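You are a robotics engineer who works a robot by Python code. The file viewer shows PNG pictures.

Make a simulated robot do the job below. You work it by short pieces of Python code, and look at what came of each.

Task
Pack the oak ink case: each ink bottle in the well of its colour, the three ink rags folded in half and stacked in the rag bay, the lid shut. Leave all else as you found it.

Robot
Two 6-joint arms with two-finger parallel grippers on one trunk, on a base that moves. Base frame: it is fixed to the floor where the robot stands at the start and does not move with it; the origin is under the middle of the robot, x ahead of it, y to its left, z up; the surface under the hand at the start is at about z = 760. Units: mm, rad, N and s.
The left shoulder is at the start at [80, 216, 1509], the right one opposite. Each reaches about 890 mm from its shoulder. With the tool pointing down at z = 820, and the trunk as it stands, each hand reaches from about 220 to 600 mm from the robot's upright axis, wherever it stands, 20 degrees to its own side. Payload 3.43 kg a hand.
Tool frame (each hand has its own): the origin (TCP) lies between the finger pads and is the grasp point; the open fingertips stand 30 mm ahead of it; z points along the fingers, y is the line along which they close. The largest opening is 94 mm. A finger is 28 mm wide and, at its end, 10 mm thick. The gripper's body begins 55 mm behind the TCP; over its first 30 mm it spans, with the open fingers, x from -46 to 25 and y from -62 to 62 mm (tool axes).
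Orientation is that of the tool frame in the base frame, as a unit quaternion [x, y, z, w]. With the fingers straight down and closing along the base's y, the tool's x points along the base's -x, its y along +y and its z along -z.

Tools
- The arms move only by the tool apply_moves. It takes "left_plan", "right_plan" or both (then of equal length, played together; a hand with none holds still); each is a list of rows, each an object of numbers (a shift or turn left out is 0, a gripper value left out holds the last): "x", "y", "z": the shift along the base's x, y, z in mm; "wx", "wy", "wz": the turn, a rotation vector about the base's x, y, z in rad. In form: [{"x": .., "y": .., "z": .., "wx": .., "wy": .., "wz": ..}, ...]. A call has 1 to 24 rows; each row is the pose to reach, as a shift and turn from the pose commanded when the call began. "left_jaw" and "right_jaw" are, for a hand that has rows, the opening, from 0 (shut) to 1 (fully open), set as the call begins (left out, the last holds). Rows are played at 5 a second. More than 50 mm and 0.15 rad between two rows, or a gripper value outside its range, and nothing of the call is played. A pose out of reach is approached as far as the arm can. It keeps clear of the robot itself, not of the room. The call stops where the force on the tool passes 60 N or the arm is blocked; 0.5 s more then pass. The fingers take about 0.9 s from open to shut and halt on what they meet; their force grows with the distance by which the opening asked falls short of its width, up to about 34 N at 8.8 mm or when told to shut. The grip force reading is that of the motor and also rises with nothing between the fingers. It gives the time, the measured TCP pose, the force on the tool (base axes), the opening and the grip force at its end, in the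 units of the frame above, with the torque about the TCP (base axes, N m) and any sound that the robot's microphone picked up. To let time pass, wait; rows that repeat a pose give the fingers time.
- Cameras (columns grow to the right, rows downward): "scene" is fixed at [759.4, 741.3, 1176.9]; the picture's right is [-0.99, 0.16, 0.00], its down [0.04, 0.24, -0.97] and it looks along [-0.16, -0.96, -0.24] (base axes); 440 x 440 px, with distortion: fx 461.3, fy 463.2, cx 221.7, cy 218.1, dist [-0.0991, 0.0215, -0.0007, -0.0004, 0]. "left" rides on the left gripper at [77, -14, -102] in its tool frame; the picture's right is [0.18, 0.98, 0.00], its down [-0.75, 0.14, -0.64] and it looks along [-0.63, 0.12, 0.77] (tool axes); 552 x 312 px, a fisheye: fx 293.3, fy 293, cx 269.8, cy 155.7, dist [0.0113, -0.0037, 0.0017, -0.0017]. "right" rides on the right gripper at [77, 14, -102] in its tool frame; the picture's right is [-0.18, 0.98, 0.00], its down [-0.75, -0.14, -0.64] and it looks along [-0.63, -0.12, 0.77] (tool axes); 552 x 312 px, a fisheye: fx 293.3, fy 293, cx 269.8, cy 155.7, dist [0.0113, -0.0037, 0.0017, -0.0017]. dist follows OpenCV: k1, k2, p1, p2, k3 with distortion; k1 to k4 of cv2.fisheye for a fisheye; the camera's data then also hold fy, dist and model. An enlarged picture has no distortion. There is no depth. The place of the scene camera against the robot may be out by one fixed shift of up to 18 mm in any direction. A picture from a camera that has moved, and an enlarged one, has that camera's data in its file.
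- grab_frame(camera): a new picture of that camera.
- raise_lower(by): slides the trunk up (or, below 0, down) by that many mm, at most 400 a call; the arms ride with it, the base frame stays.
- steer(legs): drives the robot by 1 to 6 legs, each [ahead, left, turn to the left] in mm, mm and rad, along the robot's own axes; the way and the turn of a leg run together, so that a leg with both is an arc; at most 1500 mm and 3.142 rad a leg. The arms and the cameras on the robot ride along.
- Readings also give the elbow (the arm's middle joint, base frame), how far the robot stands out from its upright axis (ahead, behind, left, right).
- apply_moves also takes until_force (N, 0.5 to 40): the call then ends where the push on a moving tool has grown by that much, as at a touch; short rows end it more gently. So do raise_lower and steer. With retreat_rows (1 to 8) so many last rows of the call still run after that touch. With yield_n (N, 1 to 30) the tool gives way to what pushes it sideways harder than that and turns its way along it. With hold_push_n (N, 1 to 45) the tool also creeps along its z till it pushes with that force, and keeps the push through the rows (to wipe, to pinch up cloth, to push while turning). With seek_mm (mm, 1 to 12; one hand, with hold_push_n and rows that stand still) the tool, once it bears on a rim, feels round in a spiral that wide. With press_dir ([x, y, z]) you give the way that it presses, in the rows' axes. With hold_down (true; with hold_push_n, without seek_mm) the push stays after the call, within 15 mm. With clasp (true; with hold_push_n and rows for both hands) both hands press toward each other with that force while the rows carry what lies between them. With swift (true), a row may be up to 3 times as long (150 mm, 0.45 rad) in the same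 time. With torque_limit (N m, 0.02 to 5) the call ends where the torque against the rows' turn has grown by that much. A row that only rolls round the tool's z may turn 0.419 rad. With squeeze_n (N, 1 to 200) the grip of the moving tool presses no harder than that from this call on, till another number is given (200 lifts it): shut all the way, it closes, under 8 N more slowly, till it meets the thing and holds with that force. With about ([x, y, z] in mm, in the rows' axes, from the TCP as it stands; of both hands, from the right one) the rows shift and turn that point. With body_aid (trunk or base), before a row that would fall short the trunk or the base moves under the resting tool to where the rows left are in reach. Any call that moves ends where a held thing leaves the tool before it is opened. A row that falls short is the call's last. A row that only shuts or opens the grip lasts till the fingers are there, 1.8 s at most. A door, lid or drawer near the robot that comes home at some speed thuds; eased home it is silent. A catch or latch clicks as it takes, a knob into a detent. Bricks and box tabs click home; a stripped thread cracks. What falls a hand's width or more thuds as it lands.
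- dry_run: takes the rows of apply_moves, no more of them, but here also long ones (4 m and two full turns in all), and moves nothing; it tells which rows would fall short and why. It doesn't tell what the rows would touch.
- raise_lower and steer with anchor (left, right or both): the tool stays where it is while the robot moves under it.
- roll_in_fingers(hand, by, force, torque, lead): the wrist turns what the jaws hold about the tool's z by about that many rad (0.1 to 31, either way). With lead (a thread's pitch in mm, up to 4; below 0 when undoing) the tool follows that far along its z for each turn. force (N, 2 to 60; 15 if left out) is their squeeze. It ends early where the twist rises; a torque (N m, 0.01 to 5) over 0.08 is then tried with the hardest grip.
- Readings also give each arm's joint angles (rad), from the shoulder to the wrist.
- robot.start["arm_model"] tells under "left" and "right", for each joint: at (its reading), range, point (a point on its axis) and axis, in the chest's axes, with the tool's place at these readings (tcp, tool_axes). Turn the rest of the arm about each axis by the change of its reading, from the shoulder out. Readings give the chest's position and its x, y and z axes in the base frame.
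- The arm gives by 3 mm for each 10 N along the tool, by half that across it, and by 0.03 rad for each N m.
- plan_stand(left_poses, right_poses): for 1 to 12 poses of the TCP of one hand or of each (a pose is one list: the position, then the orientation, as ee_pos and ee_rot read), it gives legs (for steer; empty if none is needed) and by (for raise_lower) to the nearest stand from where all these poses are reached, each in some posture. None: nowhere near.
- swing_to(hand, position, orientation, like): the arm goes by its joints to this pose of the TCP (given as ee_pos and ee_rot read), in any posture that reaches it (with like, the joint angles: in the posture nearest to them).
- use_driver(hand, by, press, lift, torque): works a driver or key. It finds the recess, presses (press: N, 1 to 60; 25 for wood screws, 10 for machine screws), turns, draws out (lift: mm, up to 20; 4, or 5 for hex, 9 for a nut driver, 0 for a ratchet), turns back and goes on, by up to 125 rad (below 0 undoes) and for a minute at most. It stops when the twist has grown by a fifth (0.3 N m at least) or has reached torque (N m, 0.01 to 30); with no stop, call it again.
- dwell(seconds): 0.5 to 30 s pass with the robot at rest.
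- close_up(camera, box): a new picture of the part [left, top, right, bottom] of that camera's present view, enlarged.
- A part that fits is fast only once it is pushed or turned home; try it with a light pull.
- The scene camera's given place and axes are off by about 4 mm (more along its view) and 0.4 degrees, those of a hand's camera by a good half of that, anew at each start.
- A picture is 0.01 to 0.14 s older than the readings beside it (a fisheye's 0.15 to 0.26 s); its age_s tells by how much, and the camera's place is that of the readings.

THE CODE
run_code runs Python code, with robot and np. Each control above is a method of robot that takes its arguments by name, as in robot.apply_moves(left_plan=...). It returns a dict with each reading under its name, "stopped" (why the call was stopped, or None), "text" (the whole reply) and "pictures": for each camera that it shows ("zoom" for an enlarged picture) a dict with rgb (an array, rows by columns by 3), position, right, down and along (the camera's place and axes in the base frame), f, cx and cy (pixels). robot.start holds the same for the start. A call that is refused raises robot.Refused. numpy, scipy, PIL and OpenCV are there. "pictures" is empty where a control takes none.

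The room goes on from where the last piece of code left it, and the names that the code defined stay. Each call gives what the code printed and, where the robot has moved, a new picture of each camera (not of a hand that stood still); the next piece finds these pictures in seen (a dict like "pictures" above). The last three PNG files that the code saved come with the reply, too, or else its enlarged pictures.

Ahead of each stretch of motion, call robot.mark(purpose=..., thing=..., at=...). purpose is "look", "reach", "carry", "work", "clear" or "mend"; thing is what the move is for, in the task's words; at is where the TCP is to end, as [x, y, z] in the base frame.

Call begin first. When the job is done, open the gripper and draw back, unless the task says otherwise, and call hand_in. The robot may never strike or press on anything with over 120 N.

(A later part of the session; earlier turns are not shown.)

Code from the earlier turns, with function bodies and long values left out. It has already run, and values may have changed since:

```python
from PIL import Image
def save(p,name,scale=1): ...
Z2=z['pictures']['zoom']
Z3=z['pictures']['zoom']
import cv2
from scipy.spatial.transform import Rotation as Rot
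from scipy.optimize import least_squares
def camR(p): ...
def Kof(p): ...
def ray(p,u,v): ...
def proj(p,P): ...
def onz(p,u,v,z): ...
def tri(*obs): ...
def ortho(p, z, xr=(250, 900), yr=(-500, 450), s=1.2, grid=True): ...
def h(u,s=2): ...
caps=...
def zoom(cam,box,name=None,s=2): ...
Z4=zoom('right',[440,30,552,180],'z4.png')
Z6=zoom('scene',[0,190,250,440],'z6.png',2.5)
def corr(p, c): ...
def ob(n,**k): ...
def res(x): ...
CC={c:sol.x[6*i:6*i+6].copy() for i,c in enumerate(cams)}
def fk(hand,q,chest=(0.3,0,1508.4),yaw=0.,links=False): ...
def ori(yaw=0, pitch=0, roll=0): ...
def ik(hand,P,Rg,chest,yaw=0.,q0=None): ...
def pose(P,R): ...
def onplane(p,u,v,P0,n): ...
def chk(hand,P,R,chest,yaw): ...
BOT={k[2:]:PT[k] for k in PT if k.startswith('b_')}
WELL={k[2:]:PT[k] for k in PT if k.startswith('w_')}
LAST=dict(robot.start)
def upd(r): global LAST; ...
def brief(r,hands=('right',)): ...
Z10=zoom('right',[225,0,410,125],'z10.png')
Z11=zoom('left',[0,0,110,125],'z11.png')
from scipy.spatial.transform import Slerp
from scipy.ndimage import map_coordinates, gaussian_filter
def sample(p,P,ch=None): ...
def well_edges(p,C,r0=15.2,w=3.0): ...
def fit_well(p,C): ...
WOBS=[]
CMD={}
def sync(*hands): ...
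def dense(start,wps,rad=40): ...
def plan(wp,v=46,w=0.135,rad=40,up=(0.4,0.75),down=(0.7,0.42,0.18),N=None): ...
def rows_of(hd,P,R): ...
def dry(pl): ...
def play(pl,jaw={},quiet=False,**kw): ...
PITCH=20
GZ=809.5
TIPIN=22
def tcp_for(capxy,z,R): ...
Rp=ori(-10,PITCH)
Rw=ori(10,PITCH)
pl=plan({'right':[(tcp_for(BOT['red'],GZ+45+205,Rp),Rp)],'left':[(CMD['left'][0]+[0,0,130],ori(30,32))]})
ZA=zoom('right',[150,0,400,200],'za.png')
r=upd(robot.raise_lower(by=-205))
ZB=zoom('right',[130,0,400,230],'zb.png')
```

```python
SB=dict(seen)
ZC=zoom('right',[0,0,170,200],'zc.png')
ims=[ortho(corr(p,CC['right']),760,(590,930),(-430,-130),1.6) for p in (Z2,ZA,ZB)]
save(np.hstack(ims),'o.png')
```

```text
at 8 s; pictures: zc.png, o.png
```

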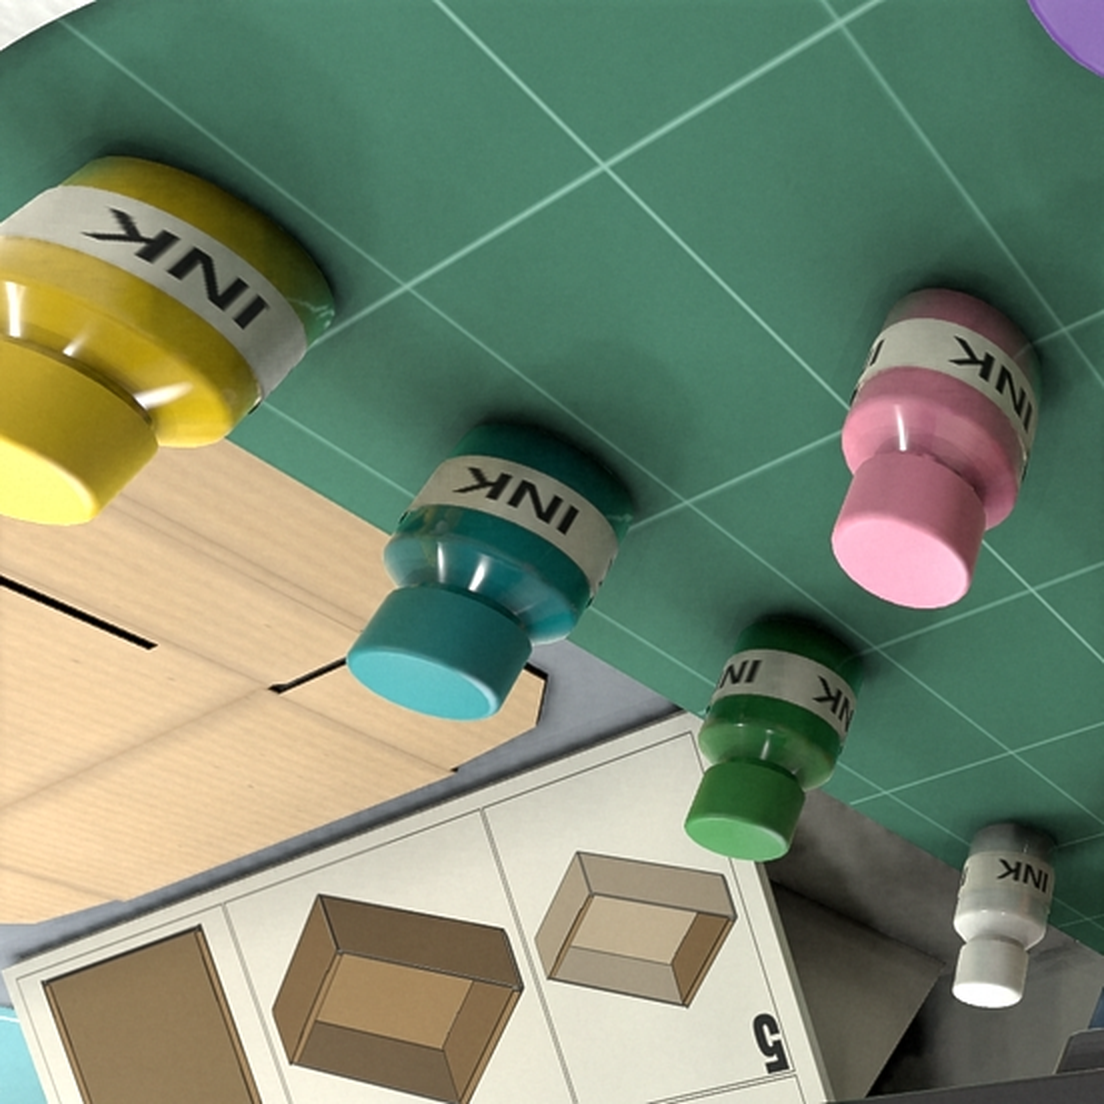

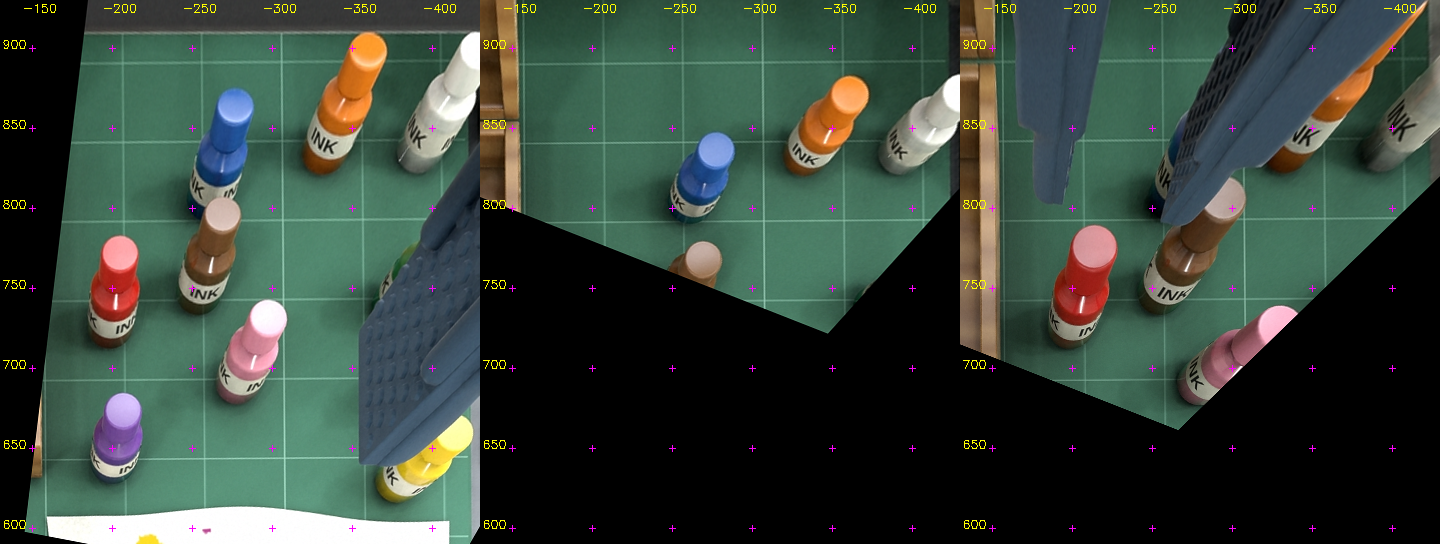

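```python
TH0=0.0075
def gridP(g,i,j,z): # i along x, j along y
    c,s=np.cos(g[2]),np.sin(g[2]); a,b=i*g[3],j*g[4]
    return np.stack([g[0]+c*a-s*b,g[1]+s*a+c*b,np.zeros_like(a)+z],-1)
G0=[693.3,-307.8,TH0,49.6,49.6]
def grid_obs(p,g=G0,z=760):
    out=[]; off=np.arange(-3.5,3.51,0.1)/g[3]
    for ax in (0,1):
        for k in (range(-3,6) if ax==0 else range(-2,15)):
            for t in (np.arange(-2.25,14,0.5) if ax==0 else np.arange(-3.25,5,0.5)):
                acc=0;good=True
                for dt in (-.06,-.03,0,.03,.06):
                    P=gridP(g,k+off,np.full_like(off,t+dt),z) if ax==0 else gridP(g,np.full_like(off,t+dt),k+off,z)
                    c,ok=sample(p,P); good&=ok.all(); acc=acc+c/5
                    if not good: break
                if not good: continue
                if not ((acc[:,1]>acc[:,0]+12).all() and (acc[:,1]>acc[:,2]+4).all()): continue
                v=acc.sum(1); v=v-np.linspace(v[:6].mean(),v[-6:].mean(),len(v)); i=v.argmax()
                if v[i]<30 or i<10 or i>len(v)-11 or np.sort(abs(v))[len(v)//2]>0.12*v[i]: continue
                w=np.clip(v-0.4*v[i],0,None); o=(w*off).sum()/w.sum()
                P=gridP(g,np.array(k+o),np.array(t),z) if ax==0 else gridP(g,np.array(t),np.array(k+o),z)
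                out.append((ax,k,*proj(p,P)[0]))
    return np.array(out)
def rays(p,uv):
    n=np.c_[(uv[:,0]-p['cx'])/p['f'],(uv[:,1]-p['cy'])/p['f'],np.ones(len(uv))]; return n@camR(p).T
VIEW={'Z2':(Z2,0),'Z4':(Z4,0),'Z10':(Z10,1),'ZA':(ZA,1),'ZB':(ZB,1),'ZC':(ZC,1)}
GO={k:grid_obs(corr(v[0],CC['right'])) for k,v in VIEW.items()}; print({k:len(v) for k,v in GO.items()})
CO=[('Z2',k,h(b[0]),h(b[1])) for k,(a,b) in caps.items()]
CO+=[('ZA',k,h(u),h(v)) for k,(u,v) in dict(white=(97,445),orange=(236,392),blue=(377,248),brown=(302,55)).items()]
CO+=[('ZB',k,h(u),h(v)) for k,(u,v) in dict(red=(561,413),white=(96,865)).items()]
CO+=[('ZC',k,h(u),h(v)) for k,(u,v) in dict(white=(987,992),green=(735,838),teal=(423,683),pink=(902,562)).items()]
WO=[(nm,k,uv) for nm,k,uv in WOBS if nm in VIEW]
bn=list(BOT); wn=['white','brown','pink','purple','blue','teal','green','yellow','orange','red']
def wellP(w,k):
    i=wn.index(k); c,s=np.cos(w[2]),np.sin(w[2]); a,b=(i//5)*w[3],(i%5)*w[4]; return np.array([w[0]+c*a-s*b,w[1]+s*a+c*b,w[5]])
def shifted(p,d):
    R=Rot.from_rotvec(np.array(d[3:])/1000); q=dict(p); c=np.array([700,0,900.]); q['position']=R.apply(p['position']-c)+c+d[:3]
    for a in ('right','down','along'): q[a]=R.apply(p[a])
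    return q
def unpack(x): return x[:6],x[6:11],x[11],x[12],x[13:19],x[19:39].reshape(-1,2),x[39:].reshape(-1,6)
grp={'Z2':0,'Z4':0,'Z10':1,'ZA':2,'ZB':3,'ZC':3}
def res2(x):
    c,g,zt,zc,w,B,D=unpack(x); r=[]; Q={k:shifted(corr(v[0],c),D[grp[k]]) for k,v in VIEW.items()}
    for k,o in GO.items():
        if not len(o): continue
        d=rays(Q[k],o[:,2:]); O=Q[k]['position']; t=(zt-O[2])/d[:,2]; P=O+d*t[:,None]; e=P[:,:2]-g[:2]; cs,sn=np.cos(g[2]),np.sin(g[2])
        a=e[:,0]*cs+e[:,1]*sn-o[:,1]*g[3]; b=-e[:,0]*sn+e[:,1]*cs-o[:,1]*g[4]; r+=list(np.where(o[:,0]==0,a,b)/0.25)
    for nm,k,u,v in CO: r+=list((proj(Q[nm],[*B[bn.index(k)],zc])[0]-[u,v])/0.7)
    for nm,k,uv in WO: r+=list((proj(Q[nm],wellP(w,k))[0]-uv)/0.4)
    r+=list(c/[1.5,1.5,2,3,3,3]); r+=list((D[0]/[1.5,1.5,.5,.7,.7,2]))+list((D[1:]/[.5,.5,.5,.7,.7,.7]).ravel())
    return np.array(r)
x0=np.r_[CC['right'],G0,760,817.5,696.5,188,0.007,82.3,42.5,783.7,np.array([BOT[k][:2] for k in bn]).ravel(),np.zeros(24)]
s2=least_squares(res2,x0,loss='soft_l1',x_scale='jac'); c,g,zt,zc,w,B,D=unpack(s2.x)
sd=np.sqrt(np.diag(np.linalg.inv(s2.jac.T@s2.jac)))
print('cam',c,sd[:6],'grid',g.tolist(),'zt',zt,sd[11],'zc',zc,'w',w.tolist(),'rms',np.sqrt(np.mean(s2.fun**2)));print(D)
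for k,b in zip(bn,B): print(k,b,b-BOT[k][:2])
# fingertip corners in the tool frame
Pt,Rt=np.array(LAST['right_ee_pos']),Rot.from_quat(LAST['right_ee_rot'])
for cc in (np.zeros(6),c):
  for uv in ((436,509),(673,465)):
    X=onplane(corr(ZB,cc),h(uv[0]),h(uv[1]),Pt+Rt.apply([0,0,30]),Rt.apply([0,0,1])); print(Rt.inv().apply(X-Pt))
```

```text
{'Z2': 71, 'Z4': 3, 'Z10': 0, 'ZA': 70, 'ZB': 45, 'ZC': 34}
cam [ 0.6  0.1  0.9 -1.7 -0.6  2.5] [1.4 1.4 1.6 0.7 1.7 1.4] grid [693.6046403704639, -305.8726712341471, 0.006837070227181821, 49.3687106462242, 49.48642528915989] zt 762.0639637261768 1.9950282749624213 zc 818.139596464627 w [696.8363426085521, 188.83739996278075, 0.006320106203770653, 81.94848013538564, 42.49683641586858, 785.0410874395416] rms 0.37400029398676654
[[ 0.3 -0.6  0.   0.  -0.   0.5]
 [-0.1  0.1 -0.1 -0.1  0.   0.2]
 [-0.2  0.2 -0.   0.3 -0.1 -0.4]
 [ 0.3 -0.2  0.1 -0.3 -0.1  0.1]]
white [ 834.4 -389.2] [-0.   1.3]
orange [ 834.  -329.8] [0.5 1. ]
blue [ 804.4 -259.4] [0.9 0.6]
brown [ 746.8 -252.8] [1.4 0. ]
red [ 725.9 -197.9] [1.2 0.4]
pink [ 691.1 -277.1] [0.9 0.3]
purple [ 641.6 -199.6] [1.1 0.3]
yellow [ 629.1 -376.9] [0.3 1.7]
green [ 738.5 -375.1] [ 0.7 -2.2]
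teal [ 679.5 -375.7] [ 0.2 -0.7]
[ 12.7 -19.   30. ]
[13.2 15.8 30. ]
[ 12.  -18.4  30. ]
[12.4 16.2 30. ]
at 8 s; pictures: none, as the robot has not moved
```

```python
PtB,RtB=Pt.copy(),Rt
def res3(x):
    r=res2(x); c=x[:6]; Y=[RtB.inv().apply(onplane(corr(ZB,c),h(u),h(v),PtB+RtB.apply([0,0,30]),RtB.apply([0,0,1]))-PtB) for u,v in ((436,509),(673,465))]
    return np.r_[r,(Y[0][1]+Y[1][1])/2/0.3,(Y[0][0]-Y[1][0])/0.4,((Y[0][0]+Y[1][0])/2-13)/1.0,(x[11]-760.5)/1.5]
s3=least_squares(res3,s2.x,loss='soft_l1',x_scale='jac'); c,g,zt,zc,w,B,D=unpack(s3.x)
print('cam',c,'zt',zt,'zc',zc,'w',np.round(w,3).tolist(),s3.fun[-4:]); print(B)
CC['right']=c.copy(); ZT,ZCAP,WP=zt,zc,w.copy()
for k,b in zip(bn,B): BOT[k]=np.array([*b,zc])
for k in wn: WELL[k]=wellP(w,k)
GZ=ZCAP-8
def meas(hd='right'): return np.array(LAST[hd+'_ee_pos'],float),Rot.from_quat(LAST[hd+'_ee_rot'])
def still(hd,n=1): return {hd:(np.array([CMD[hd][0]]*n),Rot.concatenate([CMD[hd][1]]*n))}
def grip_bottle(k,R):
    T=tcp_for(BOT[k],GZ,R); e=meas()[0]-CMD['right'][0]
    robot.mark(purpose='reach',thing=k+' ink bottle',at=T.tolist())
    play(plan({'right':[(T-e,R)]},v=30))
    return play(still('right'),jaw={'right':0},squeeze_n=20)
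grip_bottle('red',Rp)
ZD=zoom('right',[190,10,350,170],'zd.png')
```

```text
cam [ 1.5 -0.7  0.7 -1.7 -0.3  2.3] zt 761.0306613194614 zc 817.1970869567356 w [695.797, 189.371, 0.007, 81.824, 42.434, 785.221] [-0.1 -1.  -0.   0.4]
[[ 834.6 -388.5]
 [ 834.1 -329. ]
 [ 804.5 -258.4]
 [ 746.8 -251.9]
 [ 725.8 -196.9]
 [ 691.  -276.3]
 [ 641.4 -198.6]
 [ 629.  -376.2]
 [ 738.5 -374.4]
 [ 679.4 -375. ]]
t=9.1 stopped=None | right [ 718.9 -195.3  830. ] F[-2.  -2.   1.2] open 32.3 grip 0.0 right joints allow a turn about the tool's z of: [3.142, -2.793]
   err right [1.  1.1 0.2] [ 2. -0.  4.]
t=10.1 stopped=None | right [ 718.4 -195.   829.6] F[-1.8 -1.5  0.4] open 19.0 grip 19.5 right joints allow a turn about the tool's z of: [3.142, -2.793]
   err right [ 0.5  1.4 -0.2] [ 3.  2. -2.]
at 10 s; pictures: scene, right, zd.png
```

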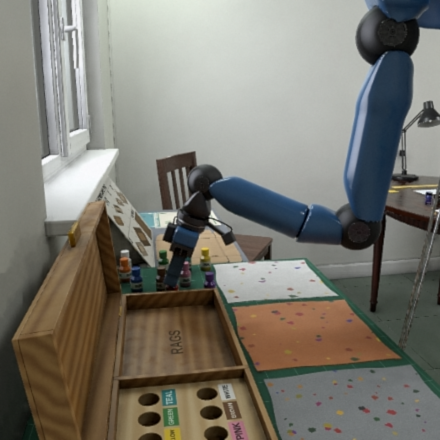

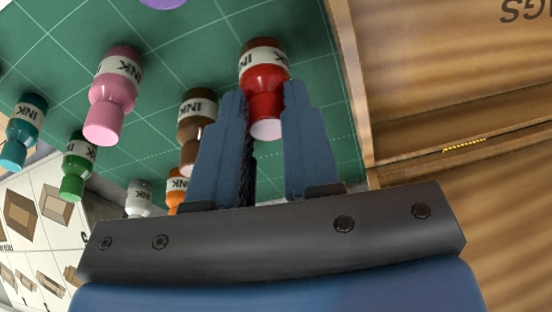

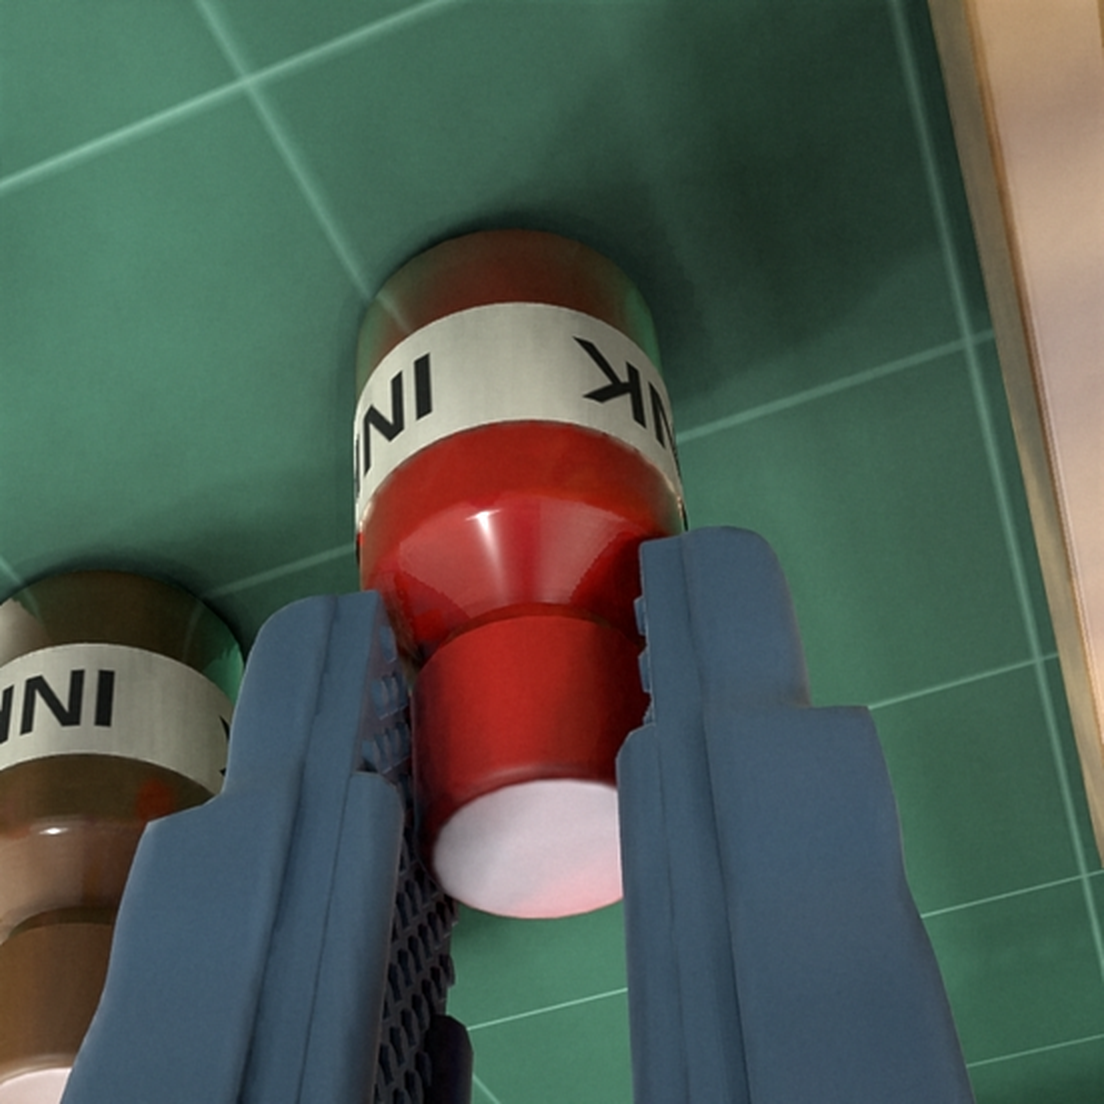

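```python
def circ(C,r,ax=np.eye(3),n=72):
    a=np.linspace(0,2*np.pi,n); return np.array(C)+r*(np.outer(np.cos(a),ax[:,0])+np.outer(np.sin(a),ax[:,1]))
def overlay(p,curves,name,s=2):
    im=np.array(Image.fromarray(p['rgb']).resize((int(p['rgb'].shape[1]*s),int(p['rgb'].shape[0]*s)),Image.LANCZOS))
    for P,col in curves:
        uv=(proj(p,P)+0.5)*s-0.5
        for u,v in uv[np.isfinite(uv).all(1)]:
            if abs(u)<5000 and abs(v)<5000: cv2.circle(im,(int(round(u*8)),int(round(v*8))),10,col,-1,cv2.LINE_AA,3)
    save(im,name); return im
ZDc=corr(ZD,CC['right'])
def fitcirc(p,uvs,z=None,r=None,xy=None):
    pass
lab_lo=[(372,378),(410,336),(460,312),(520,303),(580,316),(630,343),(660,375)]
lab_hi=[(362,530),(385,483),(430,447),(480,426),(530,420),(590,428),(640,452),(672,490)]
bot=[(382,285),(420,253),(470,233),(510,229),(560,237),(610,260),(640,290)]
top=[(433,860),(445,825),(490,793),(560,779),(615,786),(450,890),(490,912),(540,918),(590,913)]
def rr(p,uvs,z,xy): return np.array([np.linalg.norm(onz(p,h(u),h(v),z)[:2]-xy) for u,v in uvs])
def f(x): return np.r_[rr(ZDc,lab_lo,x[2],x[:2])-x[4],rr(ZDc,lab_hi,x[3],x[:2])-x[4],rr(ZDc,bot,ZT+0.3,x[:2])-x[4]+0.2,(rr(ZDc,top,x[5],x[:2])-x[6])]
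s=least_squares(f,[*BOT['red'][:2],770,785,14,817,9.5]); print(np.round(s.x,2).tolist(),np.round(s.fun,2).tolist())
Pt,Rt=meas(); print('in tool',Rt.inv().apply(np.r_[s.x[:2],GZ]-Pt))
xy=s.x[:2]
overlay(ZDc,[(circ([*xy,ZT],14),(255,255,0)),(circ([*xy,s.x[2]],s.x[4]),(0,255,255)),(circ([*xy,s.x[3]],s.x[4]),(0,255,255)),(circ([*xy,s.x[5]],s.x[6]),(255,255,0))],'ov.png');
```

```text
[726.28, -196.37, 771.41, 785.53, 14.09, 817.88, 9.17] [0.13, 0.19, 0.09, 0.04, -0.29, -0.2, 0.12, 0.01, -0.04, -0.11, 0.06, 0.05, 0.05, 0.02, -0.19, 0.27, 0.15, 0.06, -0.06, -0.23, -0.12, -0.01, -0.23, -0.26, -0.08, 0.14, 0.33, -0.21, 0.0, 0.01, 0.3]
in tool [-0.6 -0.  21.9]
at 10 s; pictures: ov.png
```

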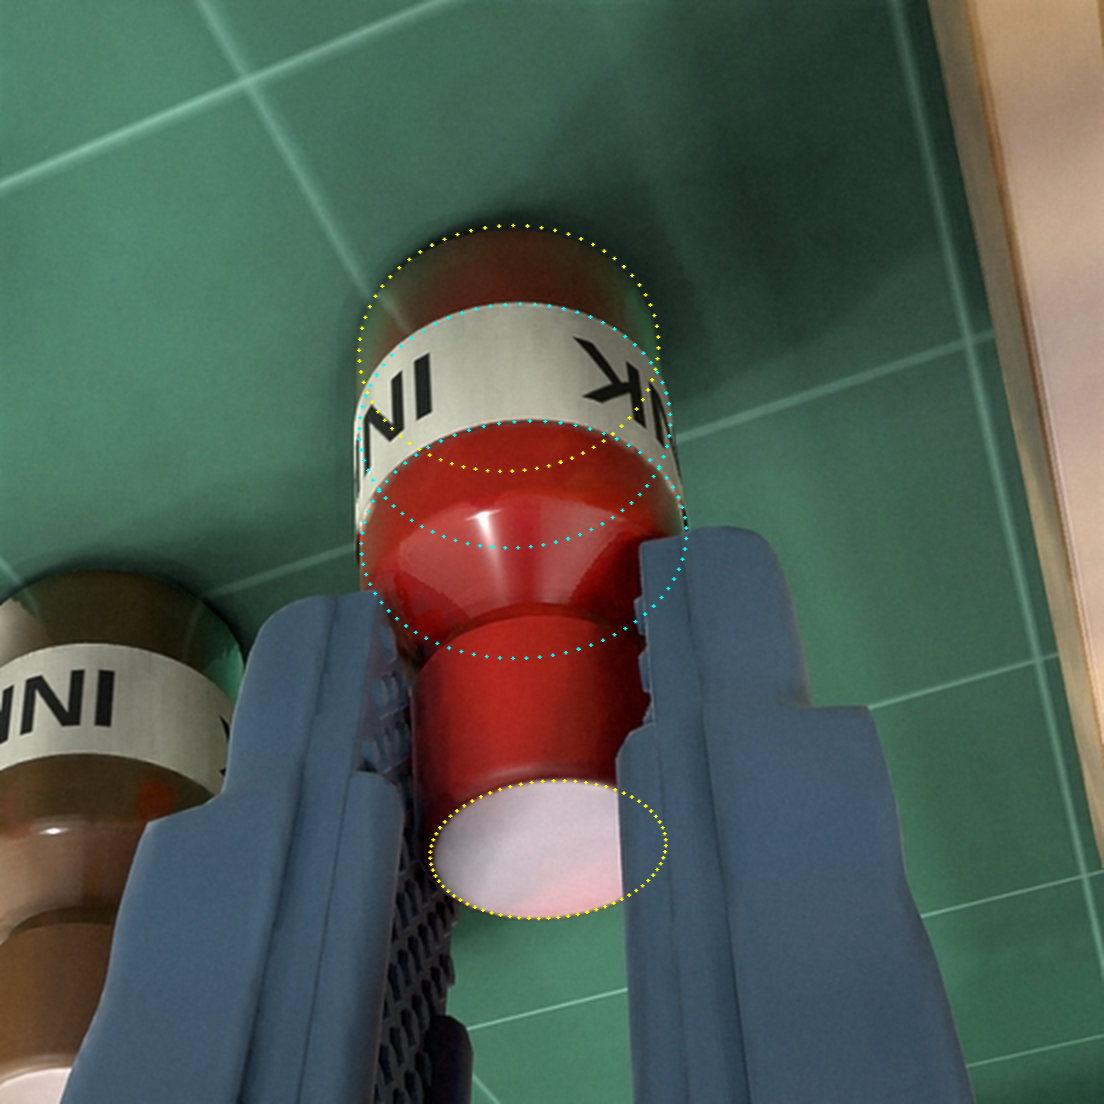

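```python
LAB=(10.4,24.5,14.1)
HELD={}
def hold_from(xy):
    Pt,Rt=meas(); HELD['b']=Rt.inv().apply(np.r_[xy,ZT]-Pt); HELD['up']=Rt.inv().apply([0,0,1.])
hold_from(xy)
def tcp_base(B,R): return np.array(B,float)-R.apply(HELD['b'])
ZCARRY=866
def carry_plan(k,Rw):
    P0,R0_=CMD['right']; b=P0+R0_.apply(HELD['b']); W=WELL[k]
    wps=[(tcp_base([b[0],b[1],ZCARRY],R0_),R0_,35)]
    if b[0]>770: wps.append((tcp_base([765,-205,ZCARRY],Rp),Rp,60))
    wps+=[(tcp_base([W[0],W[1],ZCARRY],Rw),Rw,35),(tcp_base([W[0],W[1],W[2]+8],Rw),Rw)]
    return plan({'right':wps},v=48)
pl=carry_plan('red',Rw); dry(pl)
robot.mark(purpose='carry',thing='red ink bottle',at=pl['right'][0][-1].tolist())
r=play(pl)
ZE=zoom('right',[180,0,350,150],'ze.png')
```

```text
18 rows: every row is in reach
t=14.2 stopped=None | right [769.2 359.8 861.1] F[-1.4 -1.8  1.3] open 19.0 grip 19.0 right joints allow a turn about the tool's z of: [2.269, -3.665]
   err right [ 0.8  1.4 -0.7] [-2.  2. -4.]
at 14 s; pictures: scene, right, ze.png
```

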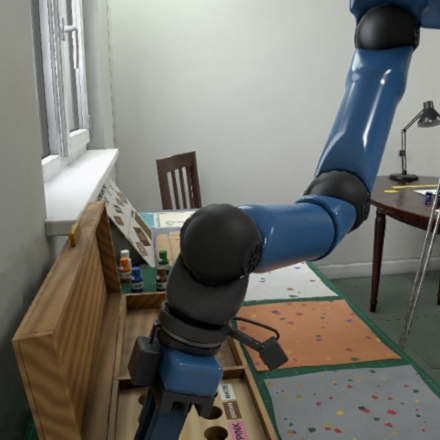

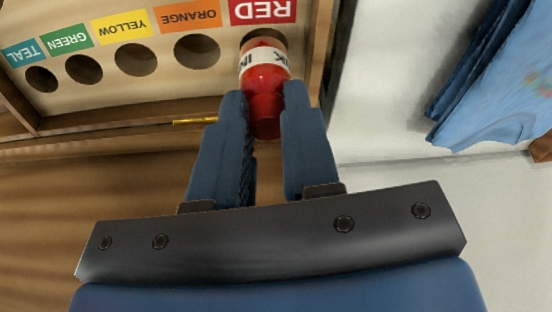

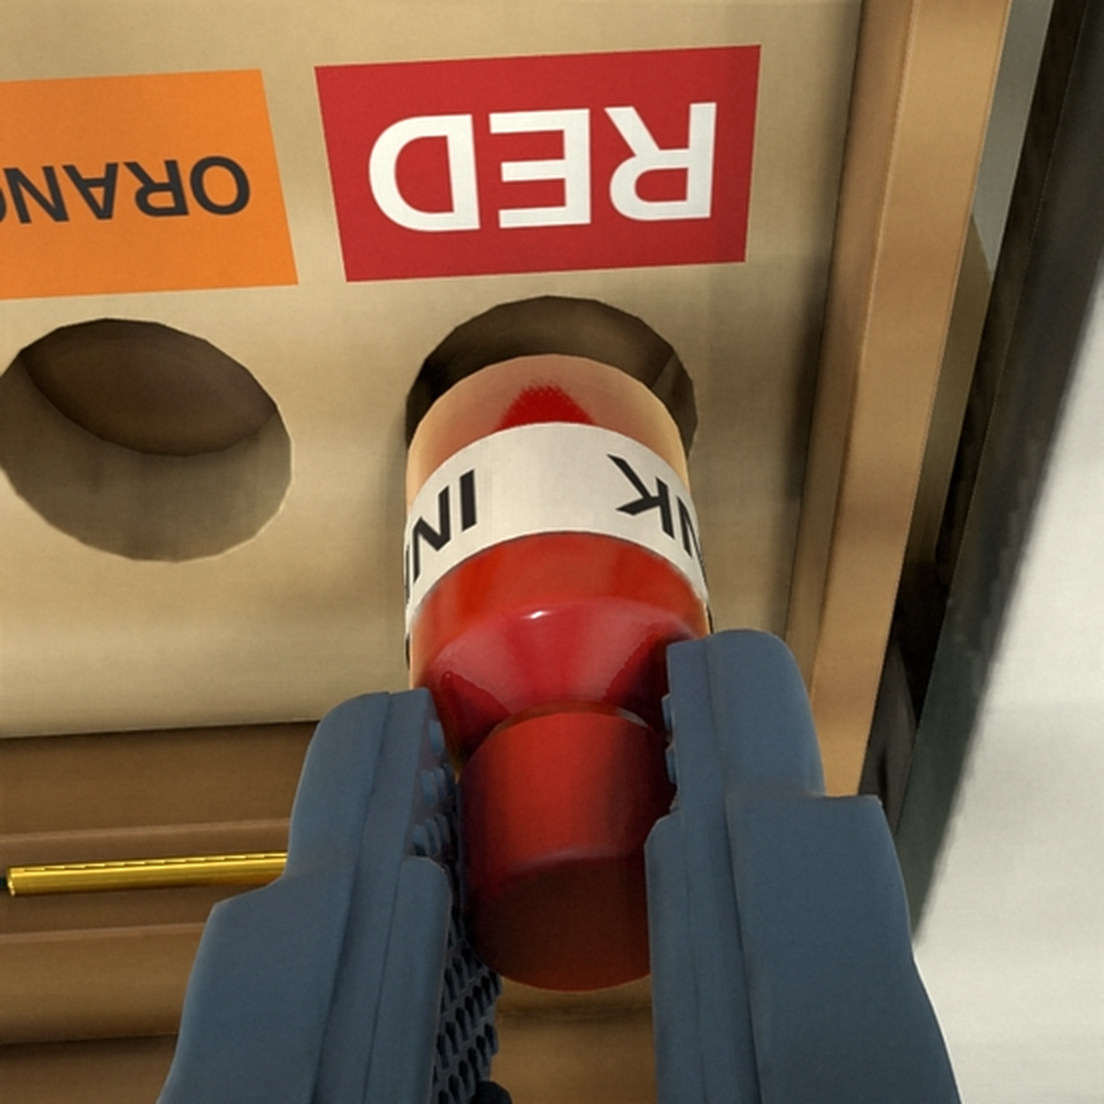

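```python
def fit_bottle(p,B,up=np.array([0,0,1.])):
    B=np.array(B,float); e1=p['position']-B; e1-=up*(e1@up); e1/=np.linalg.norm(e1); e2=np.cross(up,e1); B0=B.copy()
    for it in range(2):
        E=[];hs=np.arange(-2.5,2.5,0.05)
        for z0,sg in ((LAB[0],1),(LAB[1],-1)):
            for a in np.radians(np.arange(-78,79,3.)):
                P=B+LAB[2]*(np.cos(a)*e1+np.sin(a)*e2)+np.outer(z0+hs,up); c,ok=sample(p,P)
                if not ok.all(): continue
                d=np.gradient(gaussian_filter(c,(3,0)),axis=0); m=np.linalg.norm(d,axis=1); i=m.argmax()
                if 5<i<len(hs)-6 and m[i]>0.8:
                    u,v=proj(p,P[i])[0]; X=onplane(p,u,v,B+z0*up,up)-B; E.append([X@e1,X@e2])
        E=np.array(E); s=least_squares(lambda x:np.hypot(E[:,0]-x[0],E[:,1]-x[1])-LAB[2],[0,0],loss='cauchy',f_scale=0.15); B=B+s.x[0]*e1+s.x[1]*e2
    return B,len(E),np.median(abs(s.fun))
def well_arc(p,C,full=False):
    C=np.array(C,float); e1=p['position']-C; a0=np.arctan2(e1[1],e1[0])
    for it in range(2):
        E=well_edges(p,C,w=2.5)
        if not full and len(E): E=E[np.cos(np.arctan2(E[:,1]-C[1],E[:,0]-C[0])-a0)>0.1]
        if len(E)<10: return None
        s=least_squares(lambda x:np.hypot(E[:,0]-x[0],E[:,1]-x[1])-15.12,C[:2],loss='cauchy',f_scale=0.15); C[:2]=s.x
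    return C,len(E),np.median(abs(s.fun))
ZF=zoom('right',[10,0,200,110]); ZEc=corr(ZE,CC['right']); ZFc=corr(ZF,CC['right'])
for zz in (783.5,784.5,785.5):
    o=[]
    for k in ('teal','green','yellow','orange'):
        f_=fit_well(ZEc if k=='orange' else ZFc,[*WELL[k][:2],zz]); o.append(f_[0]); print(zz,k,np.round(f_[0]-WELL[k],2)[:2].tolist(),np.round(f_[1:],2).tolist())
    f_=well_arc(ZEc,[*WELL['red'][:2],zz]); print('   red',np.round(f_[0]-WELL['red'],2).tolist(),f_[1:],'pitch',np.linalg.norm(f_[0]-o[0])/4)
Pt,Rt=meas(); Bp=Pt+Rt.apply(HELD['b']); fb=fit_bottle(ZEc,Bp,Rt.apply(HELD['up'])); print('bottle',np.round(fb[0],2).tolist(),np.round(fb[0]-Bp,2).tolist(),fb[1:],Rt.apply(HELD['up'])*100)
```

```text
783.5 teal [1.91, 1.43] [15.23, 57.0, 0.04]
783.5 green [1.89, 1.61] [15.22, 60.0, 0.07]
783.5 yellow [1.82, 1.76] [15.2, 60.0, 0.09]
783.5 orange [1.84, 1.97] [15.2, 47.0, 0.08]
   red [1.72, 2.16, -1.72] (26, np.float64(0.025636525407919386)) pitch 42.61656635364125
784.5 teal [1.1, 2.55] [15.12, 57.0, 0.07]
784.5 green [1.09, 2.44] [15.12, 60.0, 0.07]
784.5 yellow [1.02, 2.3] [15.1, 60.0, 0.09]
784.5 orange [1.04, 2.21] [15.09, 47.0, 0.08]
   red [1.06, 2.11, -0.72] (26, np.float64(0.04213264261222349)) pitch 42.32362784334209
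785.5 teal [0.3, 3.67] [15.02, 55.0, 0.05]
785.5 green [0.28, 3.27] [15.01, 60.0, 0.07]
785.5 yellow [0.23, 2.85] [15.0, 60.0, 0.09]
785.5 orange [0.25, 2.47] [14.99, 47.0, 0.08]
   red [0.39, 2.07, 0.28] (26, np.float64(0.07501186203667398)) pitch 42.03286574587276
bottle [776.4, 360.79, 792.53] [-0.73, -0.15, 0.0] (105, np.float64(0.045603316566635854)) [ -0.1   0.4 100. ]
at 14 s; pictures: 050_zoom.png
```

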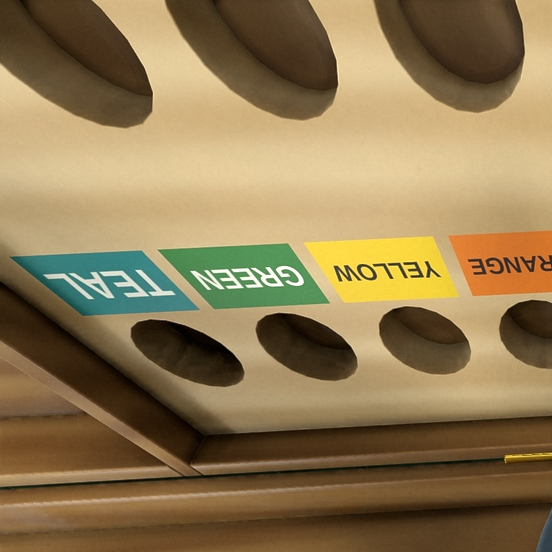

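```python
print('auto fit at grip',np.round(fit_bottle(ZDc,[*xy,ZT])[0][:2]-xy,2).tolist())
WZ=784.2
Wm=well_arc(ZEc,[*WELL['red'][:2],WZ])[0]; dW=Wm-WELL['red']
for k in wn: WELL[k]=WELL[k]+dW
d=Wm[:2]-fb[0][:2]; print('corr',d)
def lower_in(k,d,zb,zend=765.5):
    P0,R_=CMD['right']; zs=[zb-2,WZ+2.5,WZ-2,WZ-8,WZ-14,zend]
    P=np.array([P0+[d[0],d[1],z-zb] for z in zs])
    robot.mark(purpose='carry',thing=k+' ink bottle',at=P[-1].tolist())
    r=play({'right':(P,Rot.concatenate([R_]*len(P)))},until_force=6)
    Pt,Rt=meas(); print('bottom at',Pt+Rt.apply(HELD['b'])); return r
lower_in('red',d,fb[0][2])
ZG=zoom('right',[180,0,350,150],'zg.png')
```

```text
auto fit at grip [-0.24, -0.1]
corr [1.3 1. ]
t=15.8 stopped=None | right [770.7 360.5 835.6] F[ 1.  -0.3  1.7] open 19.0 grip 19.2 right joints allow a turn about the tool's z of: [2.269, -3.665]
   err right [0.9 1.2 0.9] [-1. -2. -4.]
bottom at [778.9 361.7 767.1]
at 16 s; pictures: scene, right, zg.png
```

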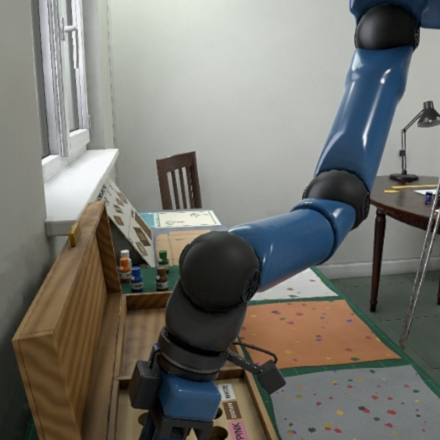

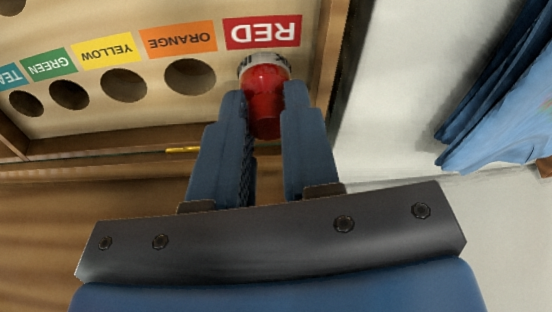

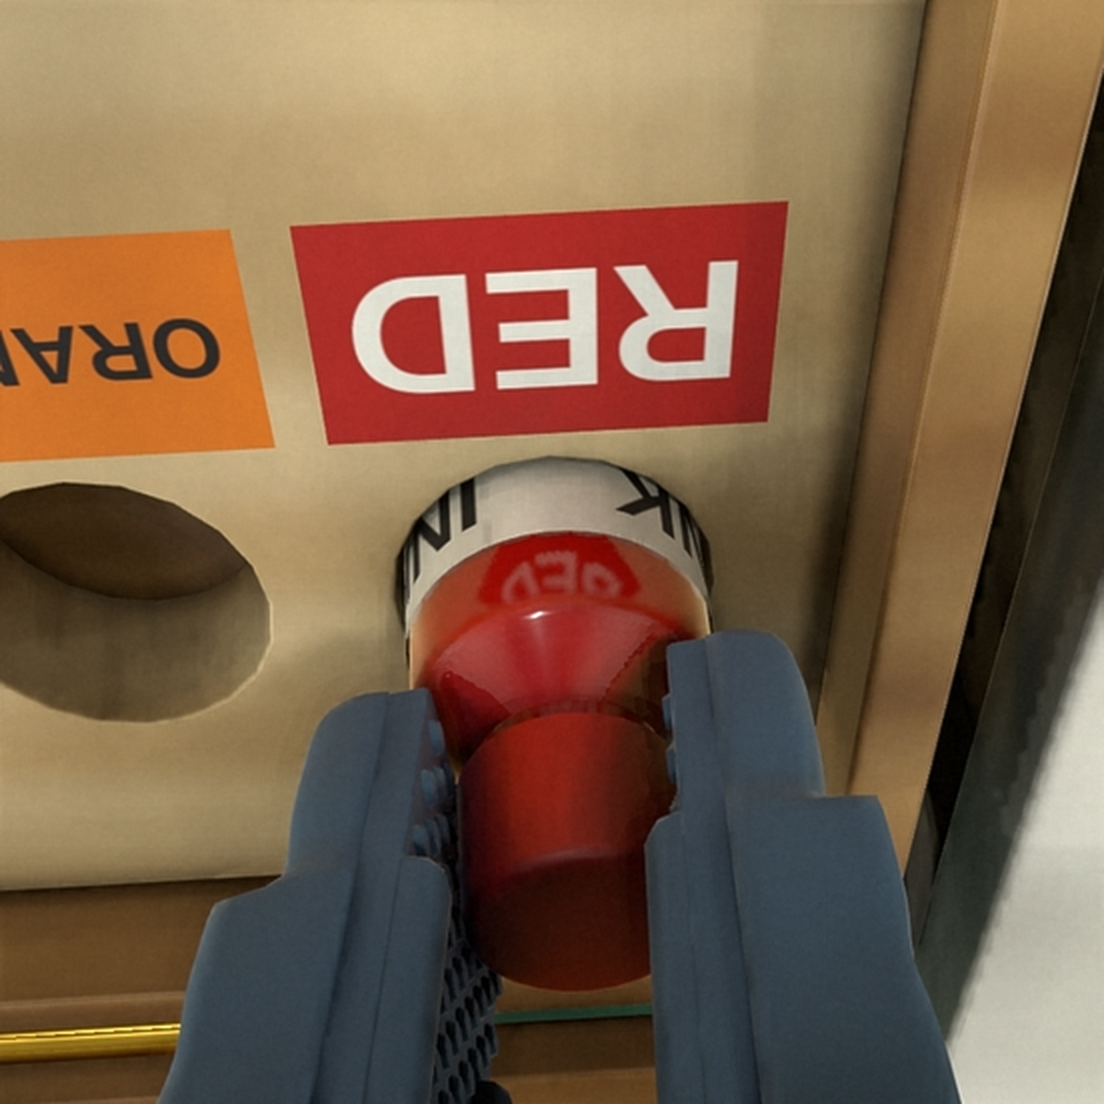

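```python
ZGc=corr(ZG,CC['right'])
for zz in (764,766,768,770): print(zz,np.round(rr(ZGc,[(150,600),(70,585),(220,587)],zz,WELL['orange'][:2]),2).tolist())
print(np.round(well_arc(ZGc,WELL['red'])[0]-WELL['red'],2).tolist())
EOFF=np.array([0.8,1.2,0.])
ZTRAV=890
def release(k):
    robot.mark(purpose='clear',thing=k+' ink bottle',at=CMD['right'][0].tolist())
    return play(still('right'),jaw={'right':31},quiet=True)
def reach_plan(k):
    P0,R0_=CMD['right']; T=tcp_for(BOT[k],GZ,Rp)-EOFF
    wps=[([P0[0],P0[1],ZTRAV],R0_,30)]
    if BOT[k][0]>770: wps.append(([760,-205,ZTRAV],Rp,60))
    wps+=[([T[0],T[1],ZTRAV],Rp,30),(T,Rp)]
    return plan({'right':wps},v=48)
def fetch(k):
    pl=reach_plan(k); t=robot.dry_run(right_plan=rows_of('right',*pl['right']))['text']; assert 'every row' in t,t
    robot.mark(purpose='reach',thing=k+' ink bottle',at=pl['right'][0][-1].tolist())
    r=play(pl); assert not r['stopped']
    p=corr(zoom('right',[190,10,350,170]),CC['right']); fb=fit_bottle(p,[*BOT[k][:2],ZT]); Pt,Rt=meas()
    print('bottle seen',np.round(fb[0][:2]-BOT[k][:2],2).tolist(),fb[1:],'in tool',Rt.inv().apply(np.r_[fb[0][:2],GZ]-Pt))
    overlay(p,[(circ(fb[0]+[0,0,z],LAB[2]),(0,255,255)) for z in LAB[:2]],'pre.png',1.3)
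    return fb
release('red'); fb=fetch('orange')
```

```text
764 [17.72, 17.89, 17.36]
766 [15.79, 15.98, 15.81]
768 [13.88, 14.09, 14.36]
770 [11.97, 12.22, 13.02]
[-0.38, -0.33, 0.0]
t=21.2 stopped=None | right [ 826.6 -328.4  829.5] F[ 0.4  0.3 -1.7] open 30.9 grip 0.0 right joints allow a turn about the tool's z of: [3.316, -2.618]
   err right [ 0.7  0.5 -0.4] [-1.  0. -3.]
bottle seen [-0.19, -0.4] (106, np.float64(0.040445922987740524)) in tool [ 0.   0.3 21.6]
at 21 s; pictures: scene, right, pre.png
```

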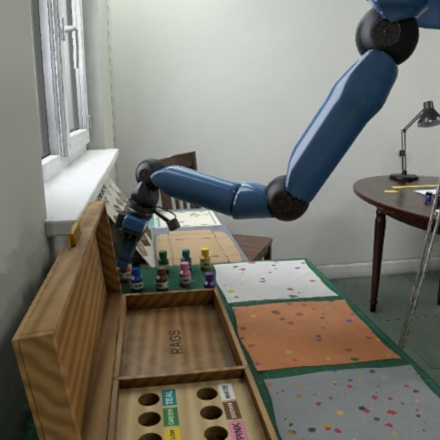

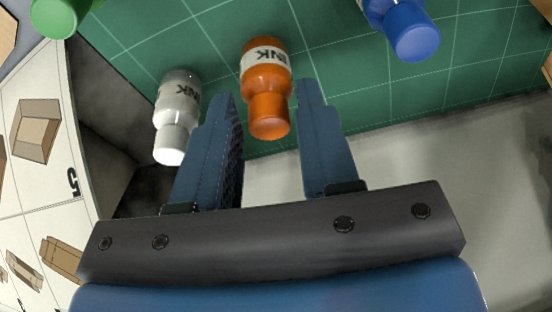

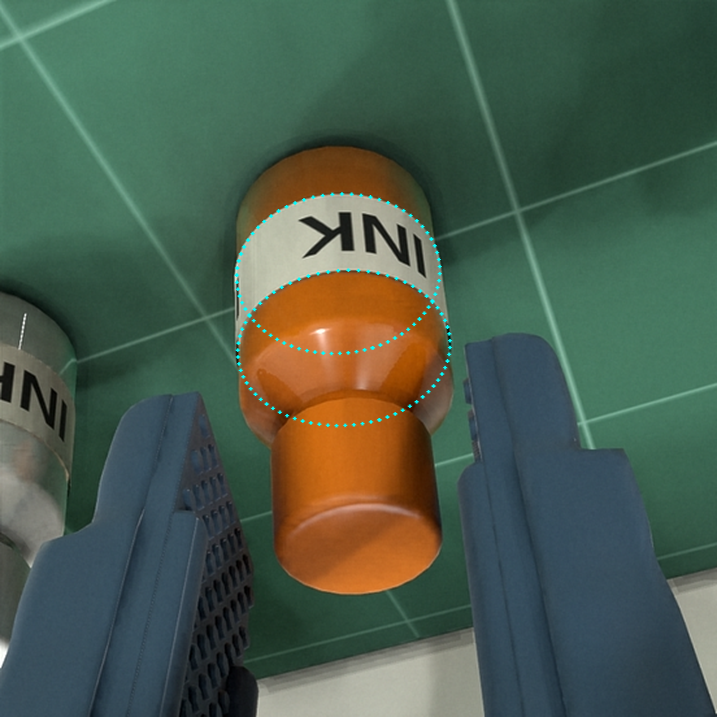

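```python
def take(k,fb):
    r=play(still('right'),jaw={'right':0},squeeze_n=20,quiet=True); print('grip',r['right_opening'],r['right_grasp_force']); assert 17<r['right_opening']<22
    p=corr(zoom('right',[190,10,350,170]),CC['right']); f2=fit_bottle(p,fb[0]); hold_from(f2[0][:2]); print('held',HELD['b'],f2[1:])
def bring(k):
    pl=carry_plan(k,Rw); P=pl['right'][0]; P-=np.outer(np.linspace(0,1,len(P)),EOFF)
    t=robot.dry_run(right_plan=rows_of('right',*pl['right']))['text']; assert 'every row' in t,t
    robot.mark(purpose='carry',thing=k+' ink bottle',at=P[-1].tolist())
    r=play(pl); assert not r['stopped']
    p=corr(zoom('right',[180,0,350,150]),CC['right']); Pt,Rt=meas(); Bp=Pt+Rt.apply(HELD['b']); up=Rt.apply(HELD['up'])
    fb=fit_bottle(p,Bp,up); wa=well_arc(p,WELL[k]); d=wa[0][:2]-fb[0][:2]
    print('bottle',np.round(fb[0]-Bp,2).tolist(),fb[1:],'well',np.round(wa[0]-WELL[k],2).tolist(),wa[1:],'corr',np.round(d,2).tolist(),'z',Bp[2])
    overlay(p,[(circ(fb[0]+up*z,LAB[2]),(0,255,255)) for z in LAB[:2]]+[(circ(wa[0],15.1),(0,255,0))],'hov.png',1.3)
    return d,Bp[2]
take('orange',fb); d,zb=bring('orange')
```

```text
grip 19.0 17.9
held [16.4  0.2 66.8] (105, np.float64(0.06701590918967426))
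t=26.9 stopped=None | right [770.4 318.1 860. ] F[ 0.1  0.2 -0.5] open 19.0 grip 18.3 right joints allow a turn about the tool's z of: [2.269, -3.491]
   err right [ 0.4  1.5 -0.6] [ 0. -0. -2.]
bottle [-0.04, 0.06, 0.0] (104, np.float64(0.06280230125487929)) well [-0.06, -0.9, 0.0] (26, np.float64(0.047193930246222315)) corr [0.38, -1.22] z 791.644473459135
at 27 s; pictures: scene, right, hov.png
```

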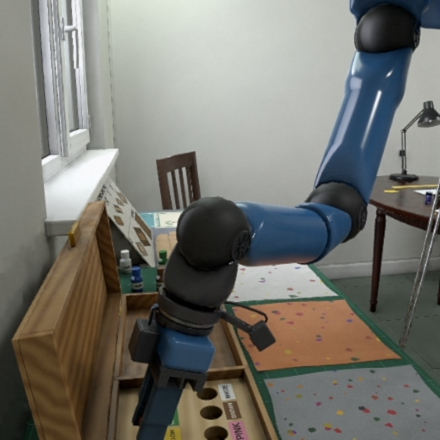

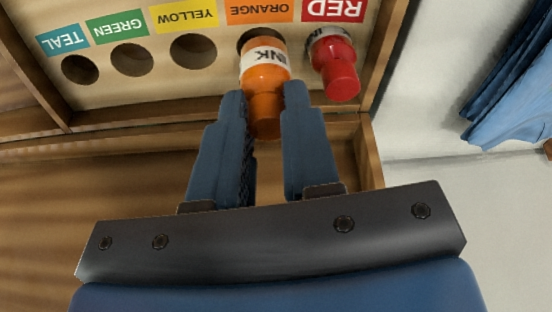

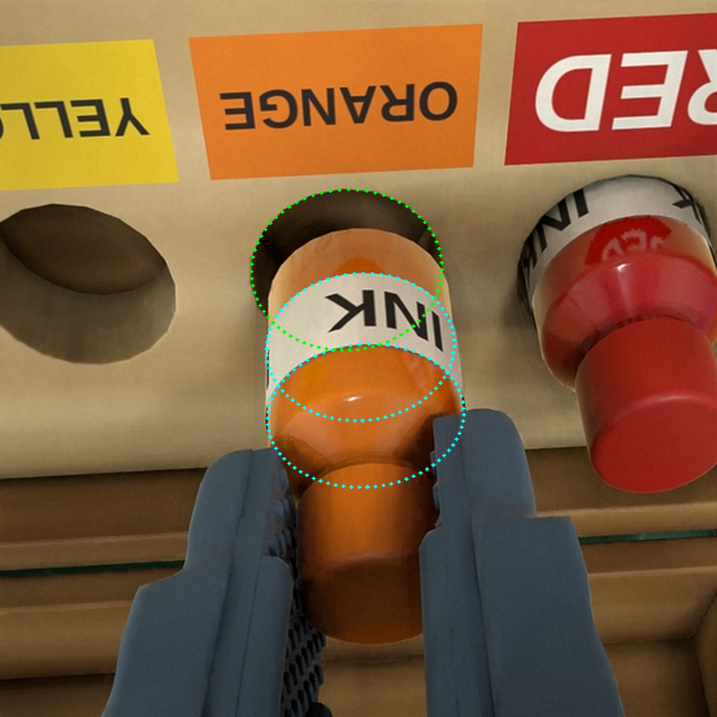

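```python
def seat(k,d,zb):
    assert np.linalg.norm(d)<4,d
    lower_in(k,d,zb); Pt,Rt=meas(); z=(Pt+Rt.apply(HELD['b']))[2]; assert z<769.5,z
    zoom('right',[180,0,350,150],'seat.png',1.0)
    release(k)
def nxt(k):
    fb=fetch(k); Pt,Rt=meas(); o=Rt.inv().apply(np.r_[fb[0][:2],GZ]-Pt); assert abs(o[0])<3 and abs(o[1])<2 and fb[1]>50,o
    take(k,fb); return bring(k)
seat('orange',d,zb); d,zb=nxt('yellow')
```

```text
t=28.5 stopped=None | right [771.3 316.6 835.4] F[-0.1  1.   2. ] open 19.0 grip 17.6 right joints allow a turn about the tool's z of: [2.269, -3.491]
   err right [0.9 1.2 1. ] [ 3. -4. -3.]
bottom at [778.8 318.3 767.1]
t=33.7 stopped=None | right [ 621.4 -375.7  829.5] F[ 0.  -0.4 -1.9] open 31.1 grip 0.0 right joints allow a turn about the tool's z of: [3.665, -2.269]
   err right [ 0.7  0.4 -0.4] [-4.  0.  3.]
bottle seen [0.4, 1.32] (105, np.float64(0.033952760809853544)) in tool [-0.3  2.2 21.7]
Traceback (most recent call last):
  File "code24", line 9, in <module>
    seat('orange',d,zb); d,zb=nxt('yellow')
                              ~~~^^^^^^^^^^
  File "code24", line 7, in nxt
    fb=fetch(k); Pt,Rt=meas(); o=Rt.inv().apply(np.r_[fb[0][:2],GZ]-Pt); assert abs(o[0])<3 and abs(o[1])<2 and fb[1]>50,o
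                                                                                ^^^^^^^^^^^^^^^^^^^^^^^^^^^^^^^^^^^^^^^^
AssertionError: [-0.3  2.2 21.7]
at 34 s; pictures: scene, right, seat.png, pre.png
```

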